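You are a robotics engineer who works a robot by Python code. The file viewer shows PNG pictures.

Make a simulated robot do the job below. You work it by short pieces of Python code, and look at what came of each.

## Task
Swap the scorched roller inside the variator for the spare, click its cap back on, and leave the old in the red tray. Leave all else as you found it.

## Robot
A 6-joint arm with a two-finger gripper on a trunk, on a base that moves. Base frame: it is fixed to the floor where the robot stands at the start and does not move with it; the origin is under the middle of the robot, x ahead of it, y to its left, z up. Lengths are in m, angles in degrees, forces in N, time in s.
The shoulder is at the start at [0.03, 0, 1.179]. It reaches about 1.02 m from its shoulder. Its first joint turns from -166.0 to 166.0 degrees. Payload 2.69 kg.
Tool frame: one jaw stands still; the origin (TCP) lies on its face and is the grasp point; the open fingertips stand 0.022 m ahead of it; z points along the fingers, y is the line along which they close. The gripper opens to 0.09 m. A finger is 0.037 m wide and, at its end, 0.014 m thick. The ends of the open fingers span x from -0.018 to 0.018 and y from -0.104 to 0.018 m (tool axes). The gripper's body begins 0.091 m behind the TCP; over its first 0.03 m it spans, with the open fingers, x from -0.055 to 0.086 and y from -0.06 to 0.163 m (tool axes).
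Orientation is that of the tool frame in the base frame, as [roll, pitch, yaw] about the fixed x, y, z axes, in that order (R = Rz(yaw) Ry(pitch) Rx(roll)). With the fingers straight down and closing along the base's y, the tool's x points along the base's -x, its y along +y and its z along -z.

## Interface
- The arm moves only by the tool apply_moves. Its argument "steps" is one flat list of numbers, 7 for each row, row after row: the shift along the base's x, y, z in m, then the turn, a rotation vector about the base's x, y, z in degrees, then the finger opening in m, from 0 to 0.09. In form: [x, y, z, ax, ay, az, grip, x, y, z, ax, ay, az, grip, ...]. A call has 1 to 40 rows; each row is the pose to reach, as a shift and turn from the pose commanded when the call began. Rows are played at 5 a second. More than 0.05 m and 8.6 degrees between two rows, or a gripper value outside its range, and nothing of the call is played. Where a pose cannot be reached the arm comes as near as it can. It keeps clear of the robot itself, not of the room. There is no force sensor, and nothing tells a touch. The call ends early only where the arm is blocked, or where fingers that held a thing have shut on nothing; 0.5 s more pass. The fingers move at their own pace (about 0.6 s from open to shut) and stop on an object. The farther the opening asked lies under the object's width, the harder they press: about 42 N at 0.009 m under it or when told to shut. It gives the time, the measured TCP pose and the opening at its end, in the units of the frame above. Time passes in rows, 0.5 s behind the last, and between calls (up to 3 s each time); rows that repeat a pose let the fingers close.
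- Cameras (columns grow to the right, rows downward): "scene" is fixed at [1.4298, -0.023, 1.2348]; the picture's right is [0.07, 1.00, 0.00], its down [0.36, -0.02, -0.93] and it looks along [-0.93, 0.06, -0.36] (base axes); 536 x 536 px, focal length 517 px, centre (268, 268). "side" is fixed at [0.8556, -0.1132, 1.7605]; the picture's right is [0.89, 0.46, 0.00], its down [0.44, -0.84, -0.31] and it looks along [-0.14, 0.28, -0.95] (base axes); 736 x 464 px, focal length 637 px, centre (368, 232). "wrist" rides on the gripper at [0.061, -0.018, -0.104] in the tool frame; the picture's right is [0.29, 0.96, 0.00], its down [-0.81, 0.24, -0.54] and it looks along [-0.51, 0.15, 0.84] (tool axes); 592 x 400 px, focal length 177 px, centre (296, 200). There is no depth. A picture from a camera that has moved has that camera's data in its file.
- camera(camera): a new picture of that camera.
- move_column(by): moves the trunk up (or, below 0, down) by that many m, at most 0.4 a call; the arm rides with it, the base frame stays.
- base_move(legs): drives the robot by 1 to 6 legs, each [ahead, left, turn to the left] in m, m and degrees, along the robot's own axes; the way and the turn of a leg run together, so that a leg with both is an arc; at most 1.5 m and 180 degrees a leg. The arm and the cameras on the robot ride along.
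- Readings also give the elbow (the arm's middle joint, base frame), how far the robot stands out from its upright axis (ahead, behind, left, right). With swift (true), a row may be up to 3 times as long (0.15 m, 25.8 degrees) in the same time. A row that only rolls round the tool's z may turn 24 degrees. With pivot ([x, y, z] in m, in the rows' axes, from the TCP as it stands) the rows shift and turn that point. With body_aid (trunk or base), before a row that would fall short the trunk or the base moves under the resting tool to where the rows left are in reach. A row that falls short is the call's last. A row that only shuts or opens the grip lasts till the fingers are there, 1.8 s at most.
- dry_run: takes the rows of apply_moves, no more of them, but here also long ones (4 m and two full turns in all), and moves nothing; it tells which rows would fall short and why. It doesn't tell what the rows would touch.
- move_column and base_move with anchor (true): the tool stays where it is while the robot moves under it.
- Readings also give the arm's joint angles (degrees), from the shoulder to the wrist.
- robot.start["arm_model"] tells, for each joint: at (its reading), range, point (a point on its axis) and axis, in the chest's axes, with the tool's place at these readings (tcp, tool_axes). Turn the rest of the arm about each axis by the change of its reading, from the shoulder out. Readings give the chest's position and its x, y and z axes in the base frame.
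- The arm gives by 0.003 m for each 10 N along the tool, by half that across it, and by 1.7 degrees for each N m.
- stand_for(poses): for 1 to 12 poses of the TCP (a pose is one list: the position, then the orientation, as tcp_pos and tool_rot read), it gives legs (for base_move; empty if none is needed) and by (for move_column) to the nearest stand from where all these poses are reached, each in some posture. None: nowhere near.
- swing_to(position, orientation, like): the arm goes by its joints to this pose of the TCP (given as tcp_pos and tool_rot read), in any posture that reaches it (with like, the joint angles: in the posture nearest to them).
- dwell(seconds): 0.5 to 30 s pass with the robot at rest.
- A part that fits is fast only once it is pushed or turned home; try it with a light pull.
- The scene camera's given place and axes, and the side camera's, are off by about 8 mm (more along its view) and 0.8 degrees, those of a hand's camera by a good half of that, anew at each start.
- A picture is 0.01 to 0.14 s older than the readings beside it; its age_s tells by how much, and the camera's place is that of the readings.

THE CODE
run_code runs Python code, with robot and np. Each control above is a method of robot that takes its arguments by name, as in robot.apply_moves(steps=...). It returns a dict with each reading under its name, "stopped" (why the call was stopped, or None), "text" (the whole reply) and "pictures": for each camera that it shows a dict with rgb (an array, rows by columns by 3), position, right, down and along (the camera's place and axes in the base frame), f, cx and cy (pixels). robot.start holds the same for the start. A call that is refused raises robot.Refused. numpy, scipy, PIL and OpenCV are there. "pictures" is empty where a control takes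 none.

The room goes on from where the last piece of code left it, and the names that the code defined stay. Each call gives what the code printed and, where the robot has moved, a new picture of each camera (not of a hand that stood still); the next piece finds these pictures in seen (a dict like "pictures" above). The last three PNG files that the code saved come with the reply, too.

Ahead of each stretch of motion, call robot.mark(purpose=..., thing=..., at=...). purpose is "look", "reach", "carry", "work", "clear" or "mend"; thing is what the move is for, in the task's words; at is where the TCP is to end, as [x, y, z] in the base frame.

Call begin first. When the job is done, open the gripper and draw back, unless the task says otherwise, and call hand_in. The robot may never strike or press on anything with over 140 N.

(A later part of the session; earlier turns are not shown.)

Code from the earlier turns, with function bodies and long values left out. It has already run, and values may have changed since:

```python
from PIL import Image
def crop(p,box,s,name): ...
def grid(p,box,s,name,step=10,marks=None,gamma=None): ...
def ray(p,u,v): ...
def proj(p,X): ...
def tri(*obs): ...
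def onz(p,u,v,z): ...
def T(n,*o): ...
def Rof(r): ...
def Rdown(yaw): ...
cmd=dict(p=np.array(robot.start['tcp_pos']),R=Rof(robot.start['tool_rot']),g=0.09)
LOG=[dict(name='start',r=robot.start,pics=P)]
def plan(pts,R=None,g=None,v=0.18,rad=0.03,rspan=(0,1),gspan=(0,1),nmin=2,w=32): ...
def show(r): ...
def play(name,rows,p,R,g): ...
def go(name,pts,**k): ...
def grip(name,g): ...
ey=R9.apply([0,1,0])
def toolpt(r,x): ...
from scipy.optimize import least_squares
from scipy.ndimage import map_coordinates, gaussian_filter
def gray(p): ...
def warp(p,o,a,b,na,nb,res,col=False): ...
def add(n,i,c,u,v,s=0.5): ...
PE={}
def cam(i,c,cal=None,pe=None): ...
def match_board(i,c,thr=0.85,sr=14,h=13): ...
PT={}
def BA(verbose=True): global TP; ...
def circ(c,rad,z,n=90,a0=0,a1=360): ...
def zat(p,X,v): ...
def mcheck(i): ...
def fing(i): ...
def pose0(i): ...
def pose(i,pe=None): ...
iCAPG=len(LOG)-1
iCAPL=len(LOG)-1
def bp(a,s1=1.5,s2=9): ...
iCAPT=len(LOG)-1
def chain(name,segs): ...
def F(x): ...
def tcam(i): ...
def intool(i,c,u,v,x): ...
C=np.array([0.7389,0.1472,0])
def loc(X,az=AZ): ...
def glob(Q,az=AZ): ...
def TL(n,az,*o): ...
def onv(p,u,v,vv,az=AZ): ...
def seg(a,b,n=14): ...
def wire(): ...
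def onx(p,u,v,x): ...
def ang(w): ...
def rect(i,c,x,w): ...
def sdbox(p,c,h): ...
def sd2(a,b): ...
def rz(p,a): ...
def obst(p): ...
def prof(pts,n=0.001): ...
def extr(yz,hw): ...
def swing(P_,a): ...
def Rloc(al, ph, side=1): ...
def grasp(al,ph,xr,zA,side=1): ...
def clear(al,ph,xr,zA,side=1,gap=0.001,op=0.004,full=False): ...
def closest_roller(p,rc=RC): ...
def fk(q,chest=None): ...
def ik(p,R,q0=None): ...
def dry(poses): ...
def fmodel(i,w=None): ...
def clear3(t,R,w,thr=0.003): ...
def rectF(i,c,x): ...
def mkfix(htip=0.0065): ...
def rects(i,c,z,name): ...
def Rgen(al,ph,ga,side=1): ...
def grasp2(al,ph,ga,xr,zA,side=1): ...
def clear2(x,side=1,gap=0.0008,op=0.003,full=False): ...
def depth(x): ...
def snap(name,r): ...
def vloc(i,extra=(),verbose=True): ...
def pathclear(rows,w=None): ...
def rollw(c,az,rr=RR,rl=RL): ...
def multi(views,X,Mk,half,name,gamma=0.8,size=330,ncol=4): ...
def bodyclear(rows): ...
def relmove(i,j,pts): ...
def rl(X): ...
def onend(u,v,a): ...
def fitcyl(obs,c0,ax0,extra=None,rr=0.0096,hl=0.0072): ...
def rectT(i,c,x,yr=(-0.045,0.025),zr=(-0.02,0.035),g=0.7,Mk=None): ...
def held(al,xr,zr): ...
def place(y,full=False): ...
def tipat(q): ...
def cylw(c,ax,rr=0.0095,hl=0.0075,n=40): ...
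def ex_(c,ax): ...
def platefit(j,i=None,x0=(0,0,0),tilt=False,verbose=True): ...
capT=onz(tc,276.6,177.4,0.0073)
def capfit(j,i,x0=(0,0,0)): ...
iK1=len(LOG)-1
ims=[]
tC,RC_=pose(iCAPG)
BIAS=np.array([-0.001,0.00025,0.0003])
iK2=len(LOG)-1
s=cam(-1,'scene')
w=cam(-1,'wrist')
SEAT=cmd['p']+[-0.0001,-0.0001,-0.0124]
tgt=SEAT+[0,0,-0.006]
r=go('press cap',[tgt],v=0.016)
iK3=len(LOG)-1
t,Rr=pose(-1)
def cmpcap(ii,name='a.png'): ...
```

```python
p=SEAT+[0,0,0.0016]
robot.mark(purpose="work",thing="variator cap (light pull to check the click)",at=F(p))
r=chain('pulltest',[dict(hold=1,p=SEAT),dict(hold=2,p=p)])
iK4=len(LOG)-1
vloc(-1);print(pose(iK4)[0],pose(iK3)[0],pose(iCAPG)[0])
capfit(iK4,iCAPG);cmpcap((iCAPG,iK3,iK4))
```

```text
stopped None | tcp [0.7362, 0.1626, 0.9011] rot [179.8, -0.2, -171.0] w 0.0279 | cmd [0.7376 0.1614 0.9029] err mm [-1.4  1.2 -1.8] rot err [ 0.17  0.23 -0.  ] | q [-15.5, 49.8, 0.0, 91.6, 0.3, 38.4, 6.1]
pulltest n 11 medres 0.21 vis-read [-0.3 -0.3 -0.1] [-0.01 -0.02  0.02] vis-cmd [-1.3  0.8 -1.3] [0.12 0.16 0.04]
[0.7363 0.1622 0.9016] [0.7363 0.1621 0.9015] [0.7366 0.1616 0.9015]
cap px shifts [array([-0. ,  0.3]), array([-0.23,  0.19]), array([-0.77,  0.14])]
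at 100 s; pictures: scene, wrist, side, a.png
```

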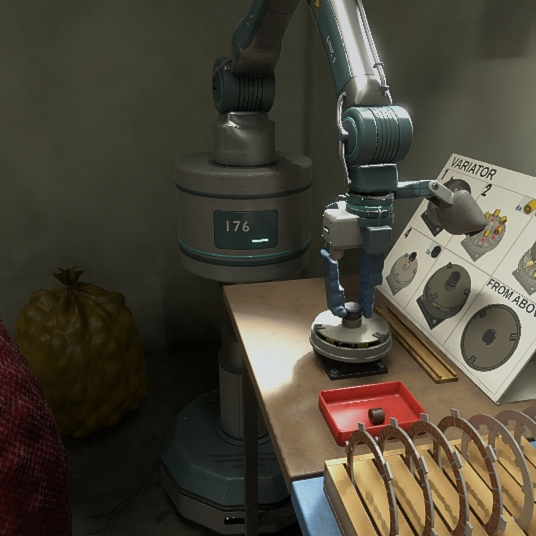

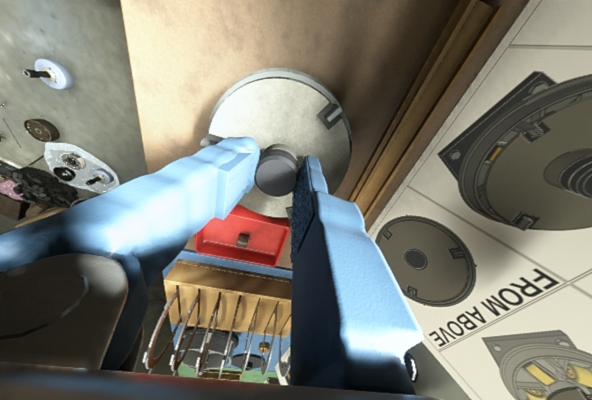

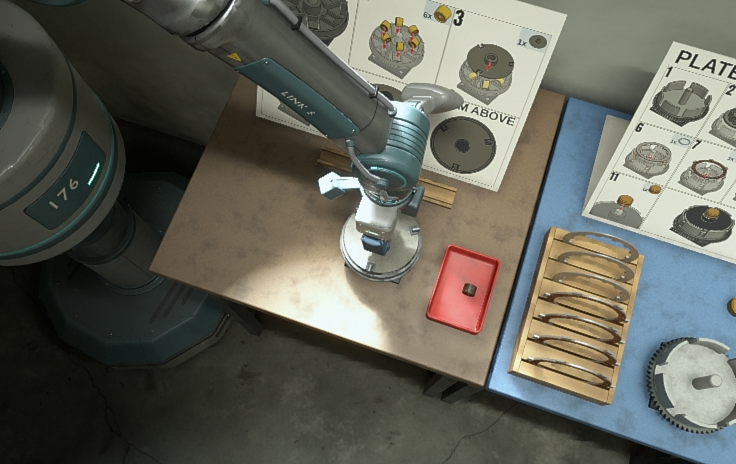

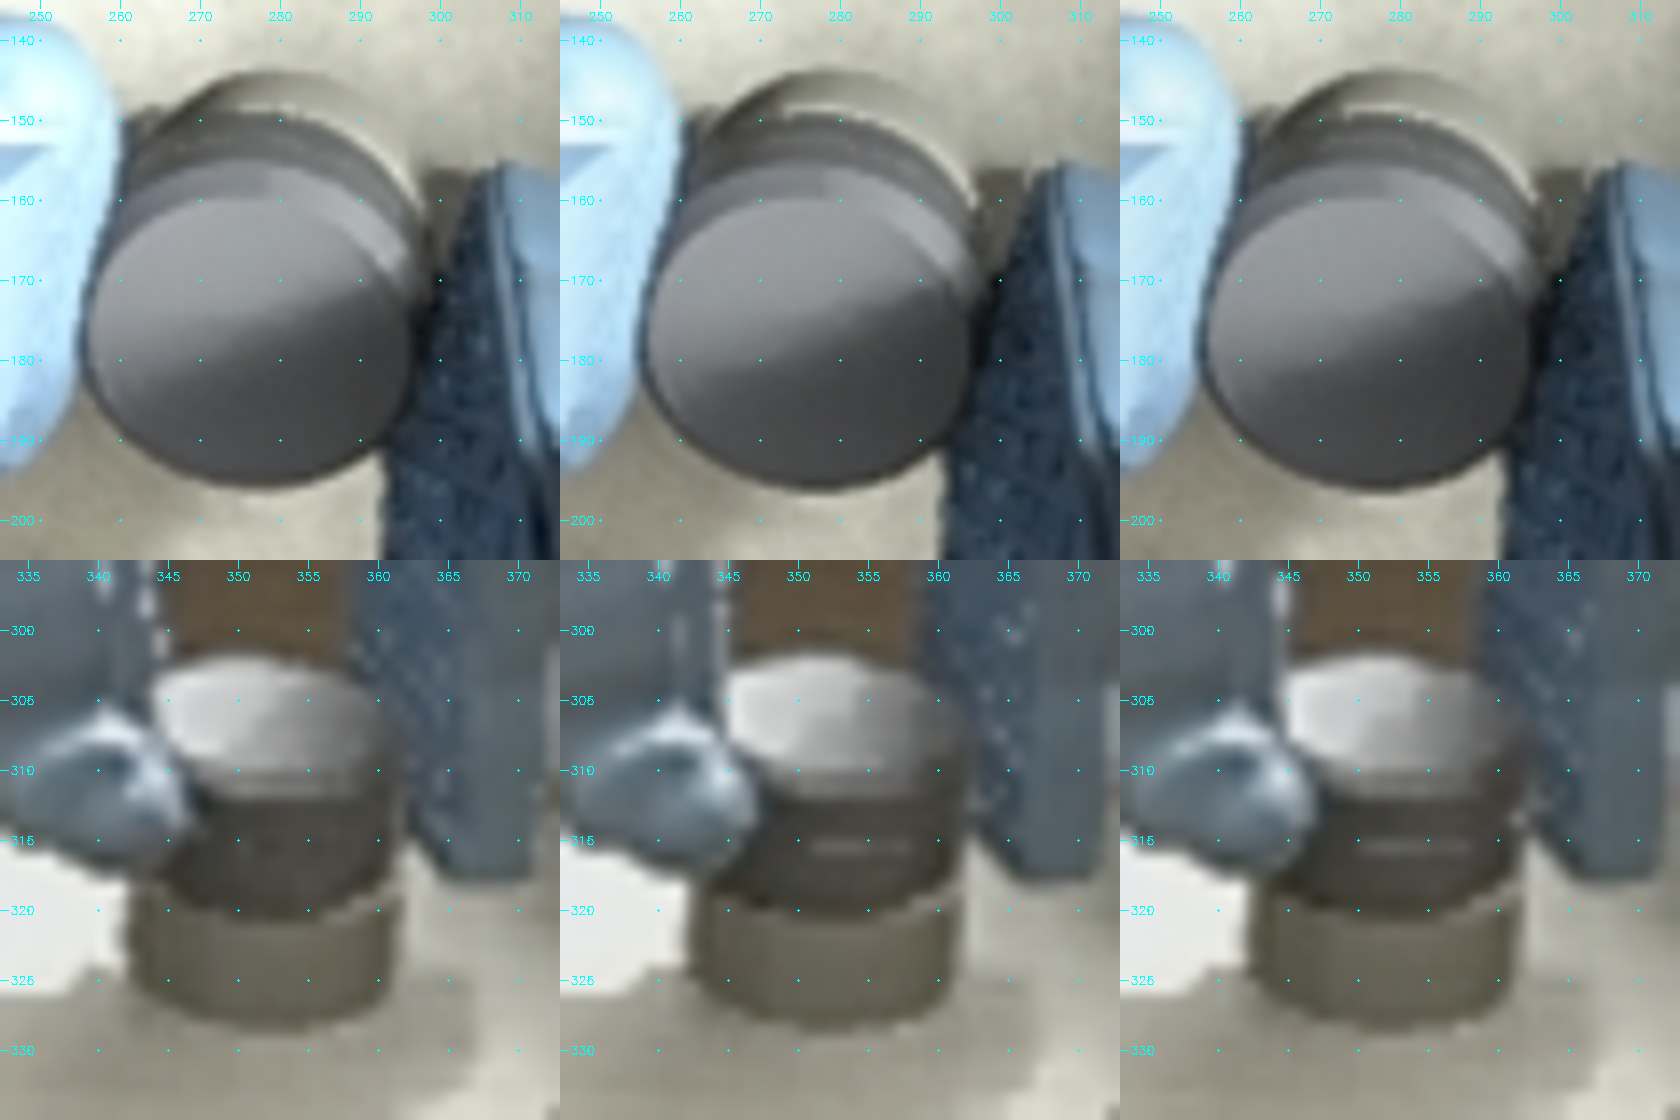

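```python
for i in list(range(0,7))+list(range(41,len(LOG))):
    t,Rr=pose(i);c=LOG[i].get('cmd')
    if c is None: continue
    print(i,LOG[i]['name'],np.round(c['p'],4),c['g'],'vis' if i in PE else 'read',np.round(t,4),np.round((t-c['p'])*1000,1),np.round((Rr*c['R'].inv()).as_rotvec(degrees=True),2))
print(LOG[-1].keys())
```

```text
1 hover cap [0.7342 0.1688 0.975 ] 0.05 vis [0.7338 0.1693 0.9759] [-0.3  0.5  0.9] [-0.28  0.02  0.15]
2 at cap [0.7365 0.1635 0.9008] 0.043 vis [0.7362 0.1634 0.9017] [-0.2 -0.1  0.9] [-0.02 -0.1   0.02]
3 grip cap [0.7367 0.1618 0.9002] 0.018 vis [0.7366 0.1616 0.9015] [-0.2 -0.2  1.3] [-0.03 -0.07  0.05]
4 pull cap [0.7367 0.1618 0.9322] 0.018 vis [0.7375 0.1622 0.933 ] [0.8 0.4 0.8] [ 0.01 -0.07  0.12]
5 cap to table [0.648 0.06  0.822] 0.018 vis [0.6485 0.0598 0.8233] [ 0.5 -0.2  1.3] [ 0.02 -0.1   0.17]
6 release cap [0.6476 0.0625 0.822 ] 0.041 read [0.6464 0.0632 0.8238] [-1.2  0.7  1.8] [-0.02 -0.05  0.1 ]
41 plate home [0.7384 0.1625 0.8882] 0.018 vis [0.7371 0.1627 0.8888] [-1.3  0.2  0.6] [-0.05 -0.08  0.08]
42 release hub [0.7381 0.1647 0.8887] 0.041 read [0.738  0.1651 0.8889] [-0.1  0.4  0.2] [-0.19  0.    0.14]
43 at cap 2 [0.648  0.0617 0.8243] 0.041 vis [0.6469 0.0614 0.8253] [-1.  -0.3  1. ] [-0.16  0.05  0.15]
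44 grip cap 2 [0.6485 0.0595 0.8225] 0.018 vis [0.6479 0.0599 0.8234] [-0.6  0.4  0.9] [-0.13 -0.14  0.18]
45 cap above [0.7377 0.1615 0.9137] 0.018 vis [0.7369 0.162  0.9138] [-0.8  0.6  0.1] [-0.19  0.09  0.12]
46 press cap [0.7376 0.1614 0.8953] 0.018 vis [0.7363 0.1621 0.9015] [-1.3  0.8  6.1] [0.09 0.14 0.02]
47 pulltest [0.7376 0.1614 0.9029] 0.018 vis [0.7363 0.1622 0.9016] [-1.3  0.8 -1.3] [0.12 0.16 0.04]
dict_keys(['name', 'r', 'pics', 'cmd'])
at 100 s; pictures: none, as the robot has not moved
```

```python
ims=[]
for i in (0,3,4,45,47):
    grid(cam(i,'scene'),(335,275,371,335),11,'/tmp/t.bmp',gamma=0.55,step=5);ims.append(np.array(Image.open('/tmp/t.bmp')))
Image.fromarray(np.hstack(ims)).save('a.png')
```

```text
at 100 s; pictures: a.png
```

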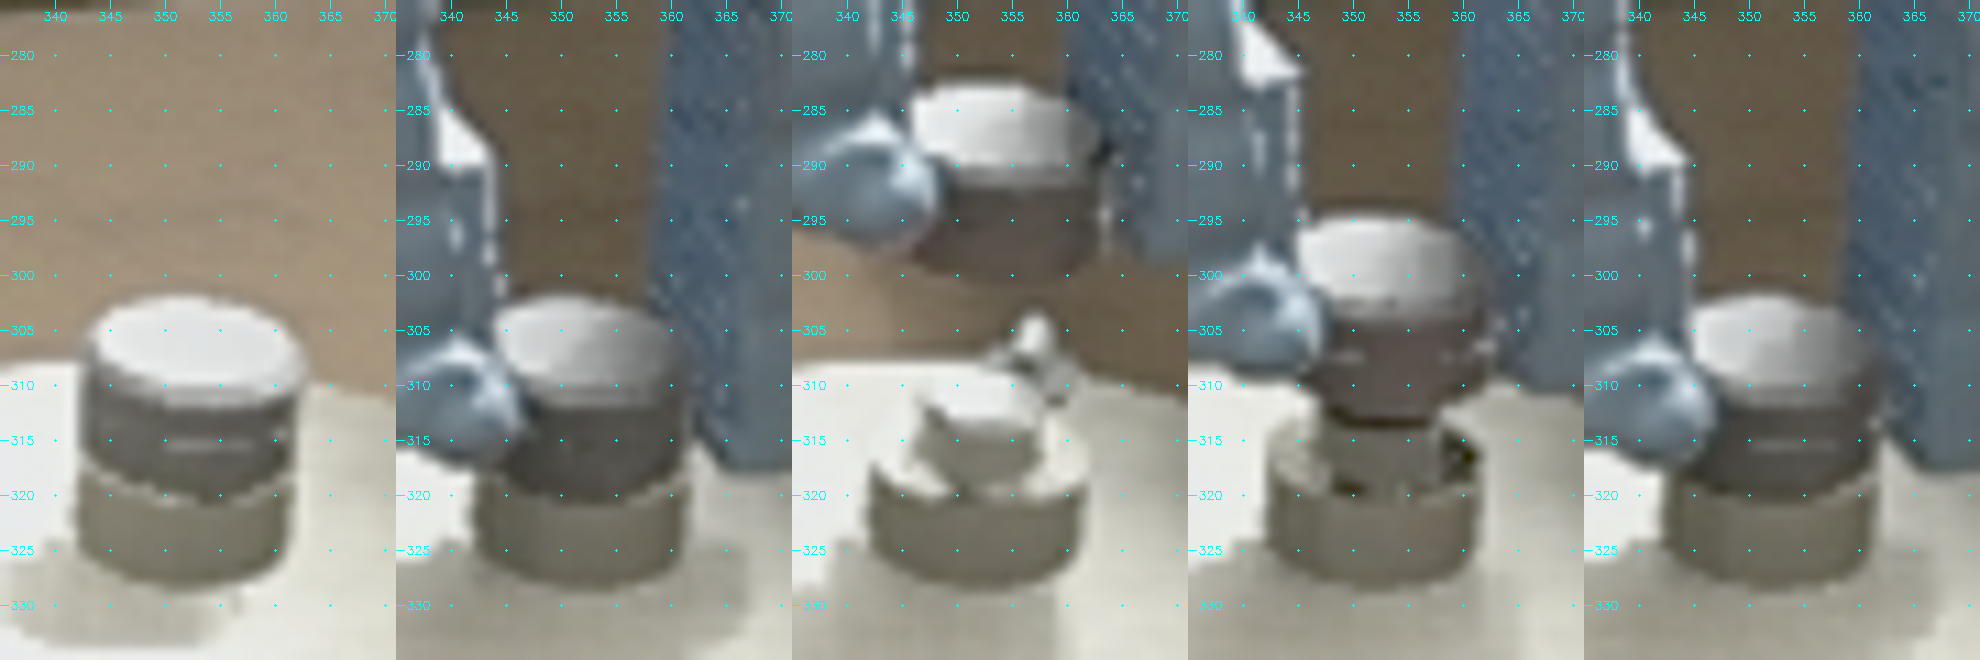

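```python
END=np.array([0.66,0.09,1.02])
robot.mark(purpose="clear",thing="variator cap",at=F(END))
p1=SEAT+ey*0.0025
r=chain('release cap, back',[dict(hold=1,p=SEAT),dict(hold=1,g=0.042),dict(hold=1,p=p1+[0,0,0.001]),
   dict(pts=[p1+[0,0,0.055],END],g=0.08,gspan=(0.35,1.0),v=0.14,rad=0.02)])
iEND=len(LOG)-1
ims=[]
for i in (0,iEND):
    grid(cam(i,'scene'),(300,290,440,450),5,'/tmp/t.bmp',gamma=0.7,step=20);a=np.array(Image.open('/tmp/t.bmp'));ims.append(a)
Image.fromarray(np.hstack(ims)).save('a.png')
ims=[]
for i in (0,iEND):
    grid(cam(i,'side'),(305,130,515,345),4,'/tmp/t.bmp',gamma=0.9,step=20);a=np.array(Image.open('/tmp/t.bmp'));ims.append(a)
Image.fromarray(np.hstack(ims)).save('b.png')
```

```text
stopped None | tcp [0.6607, 0.0886, 1.0199] rot [179.9, 0.2, -170.9] w 0.0785 | cmd [0.66 0.09 1.02] err mm [ 0.7 -1.4 -0.1] rot err [ 0.13 -0.18  0.1 ] | q [-10.0, 28.9, 0.0, 109.7, 0.1, 41.0, 0.7]
at 103 s; pictures: scene, wrist, side, a.png, b.png
```

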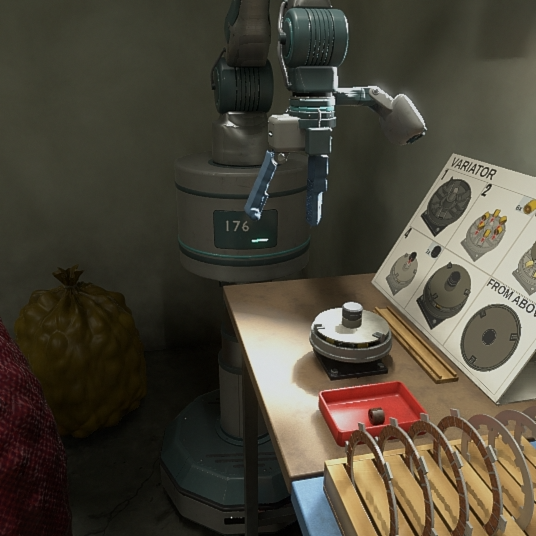

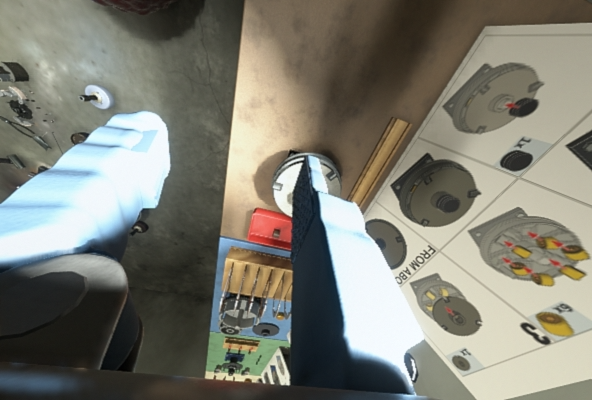

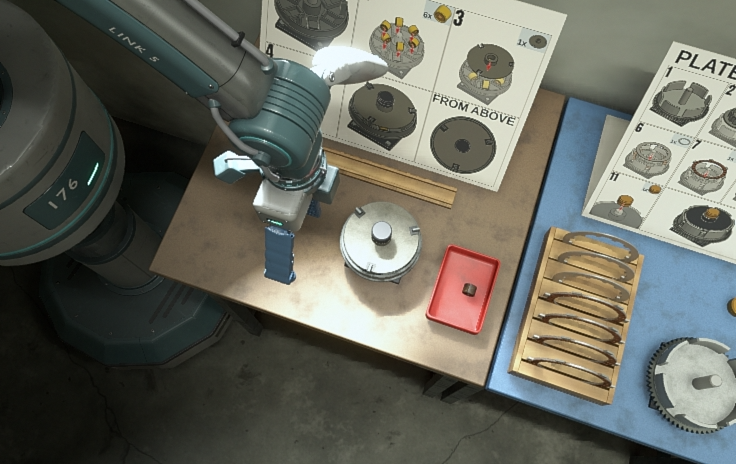

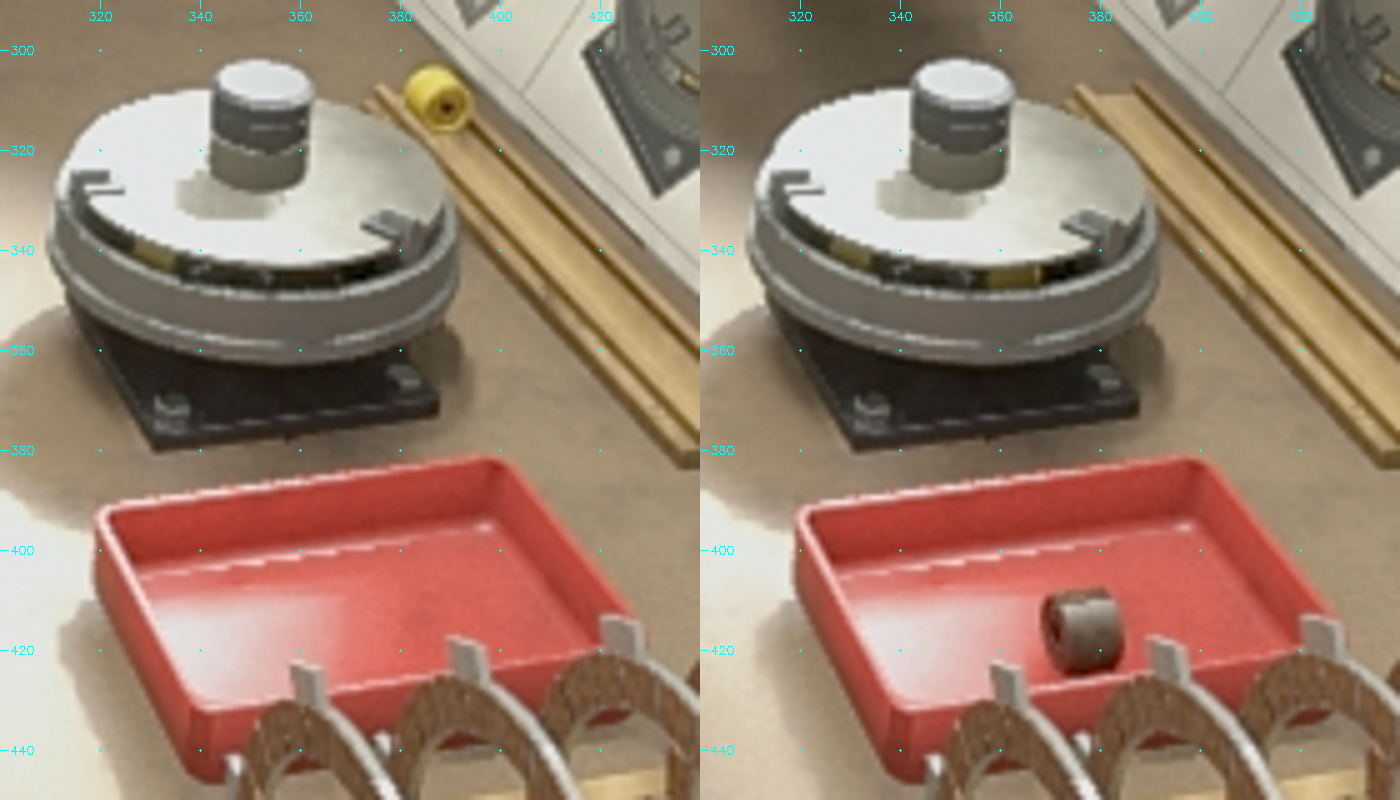

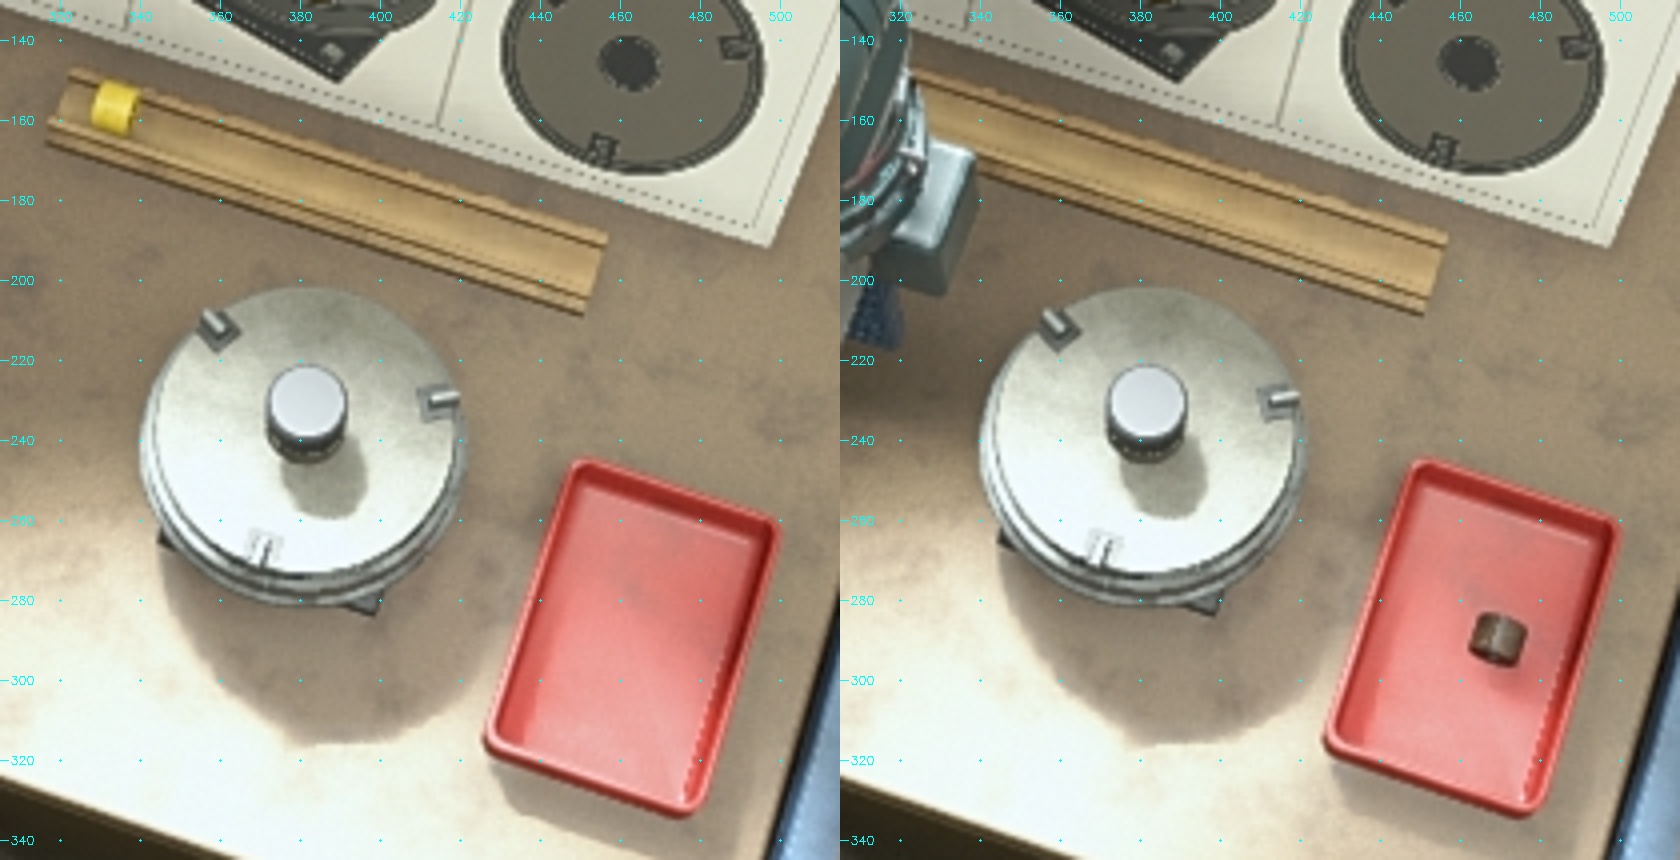

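```python
P=lambda i,c:np.asarray(LOG[i]['pics'][c]['rgb']).astype(np.uint8)
Image.fromarray(np.hstack([P(3,'wrist'),P(iK4,'wrist')])).save('a.png')
Image.fromarray(np.hstack([P(0,'scene'),P(iEND,'scene')])).save('b.png')
Image.fromarray(np.hstack([P(0,'side'),P(iEND,'side')])).save('c.png')
```

```text
at 103 s; pictures: a.png, b.png, c.png
```

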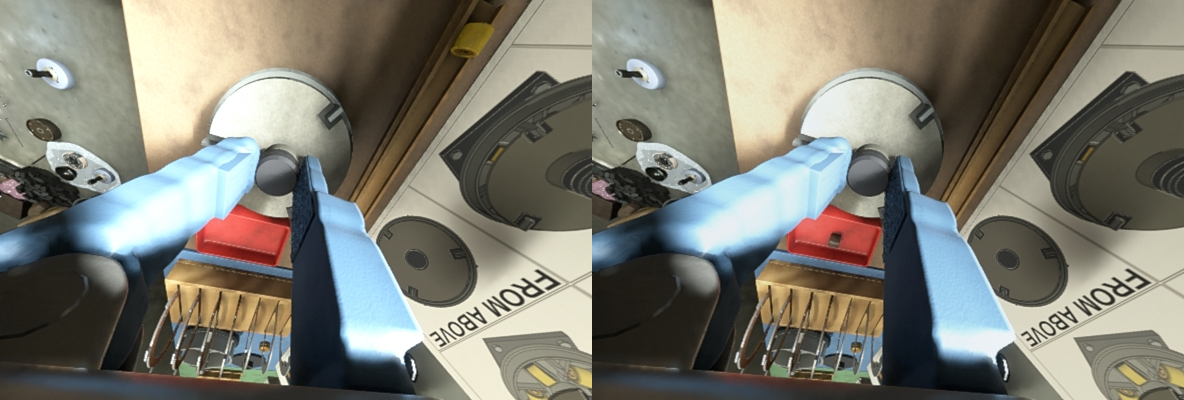

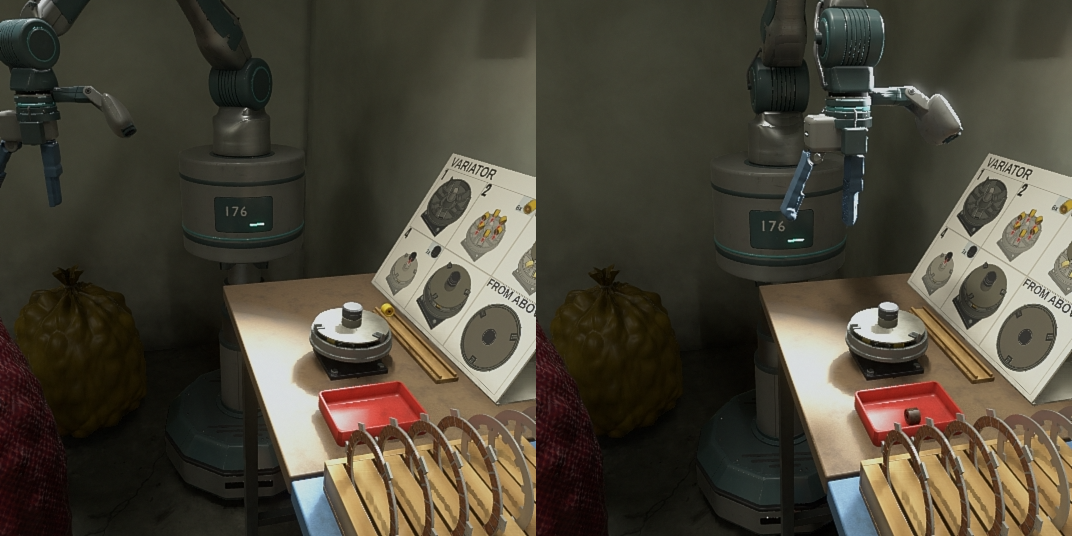

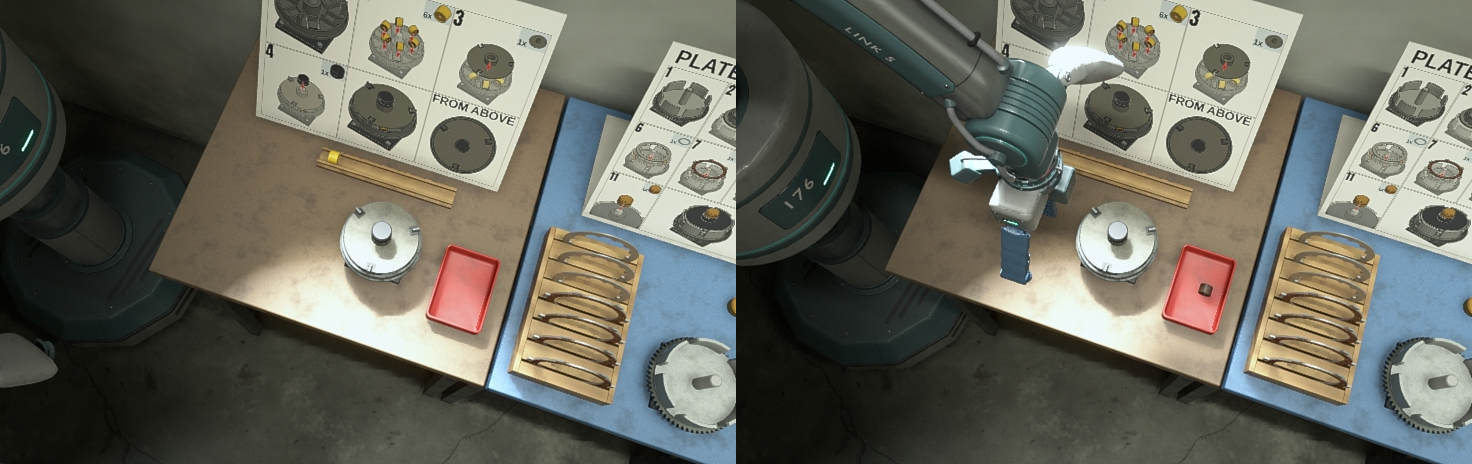

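Request:
hand_in()

```text
Handed in.
```

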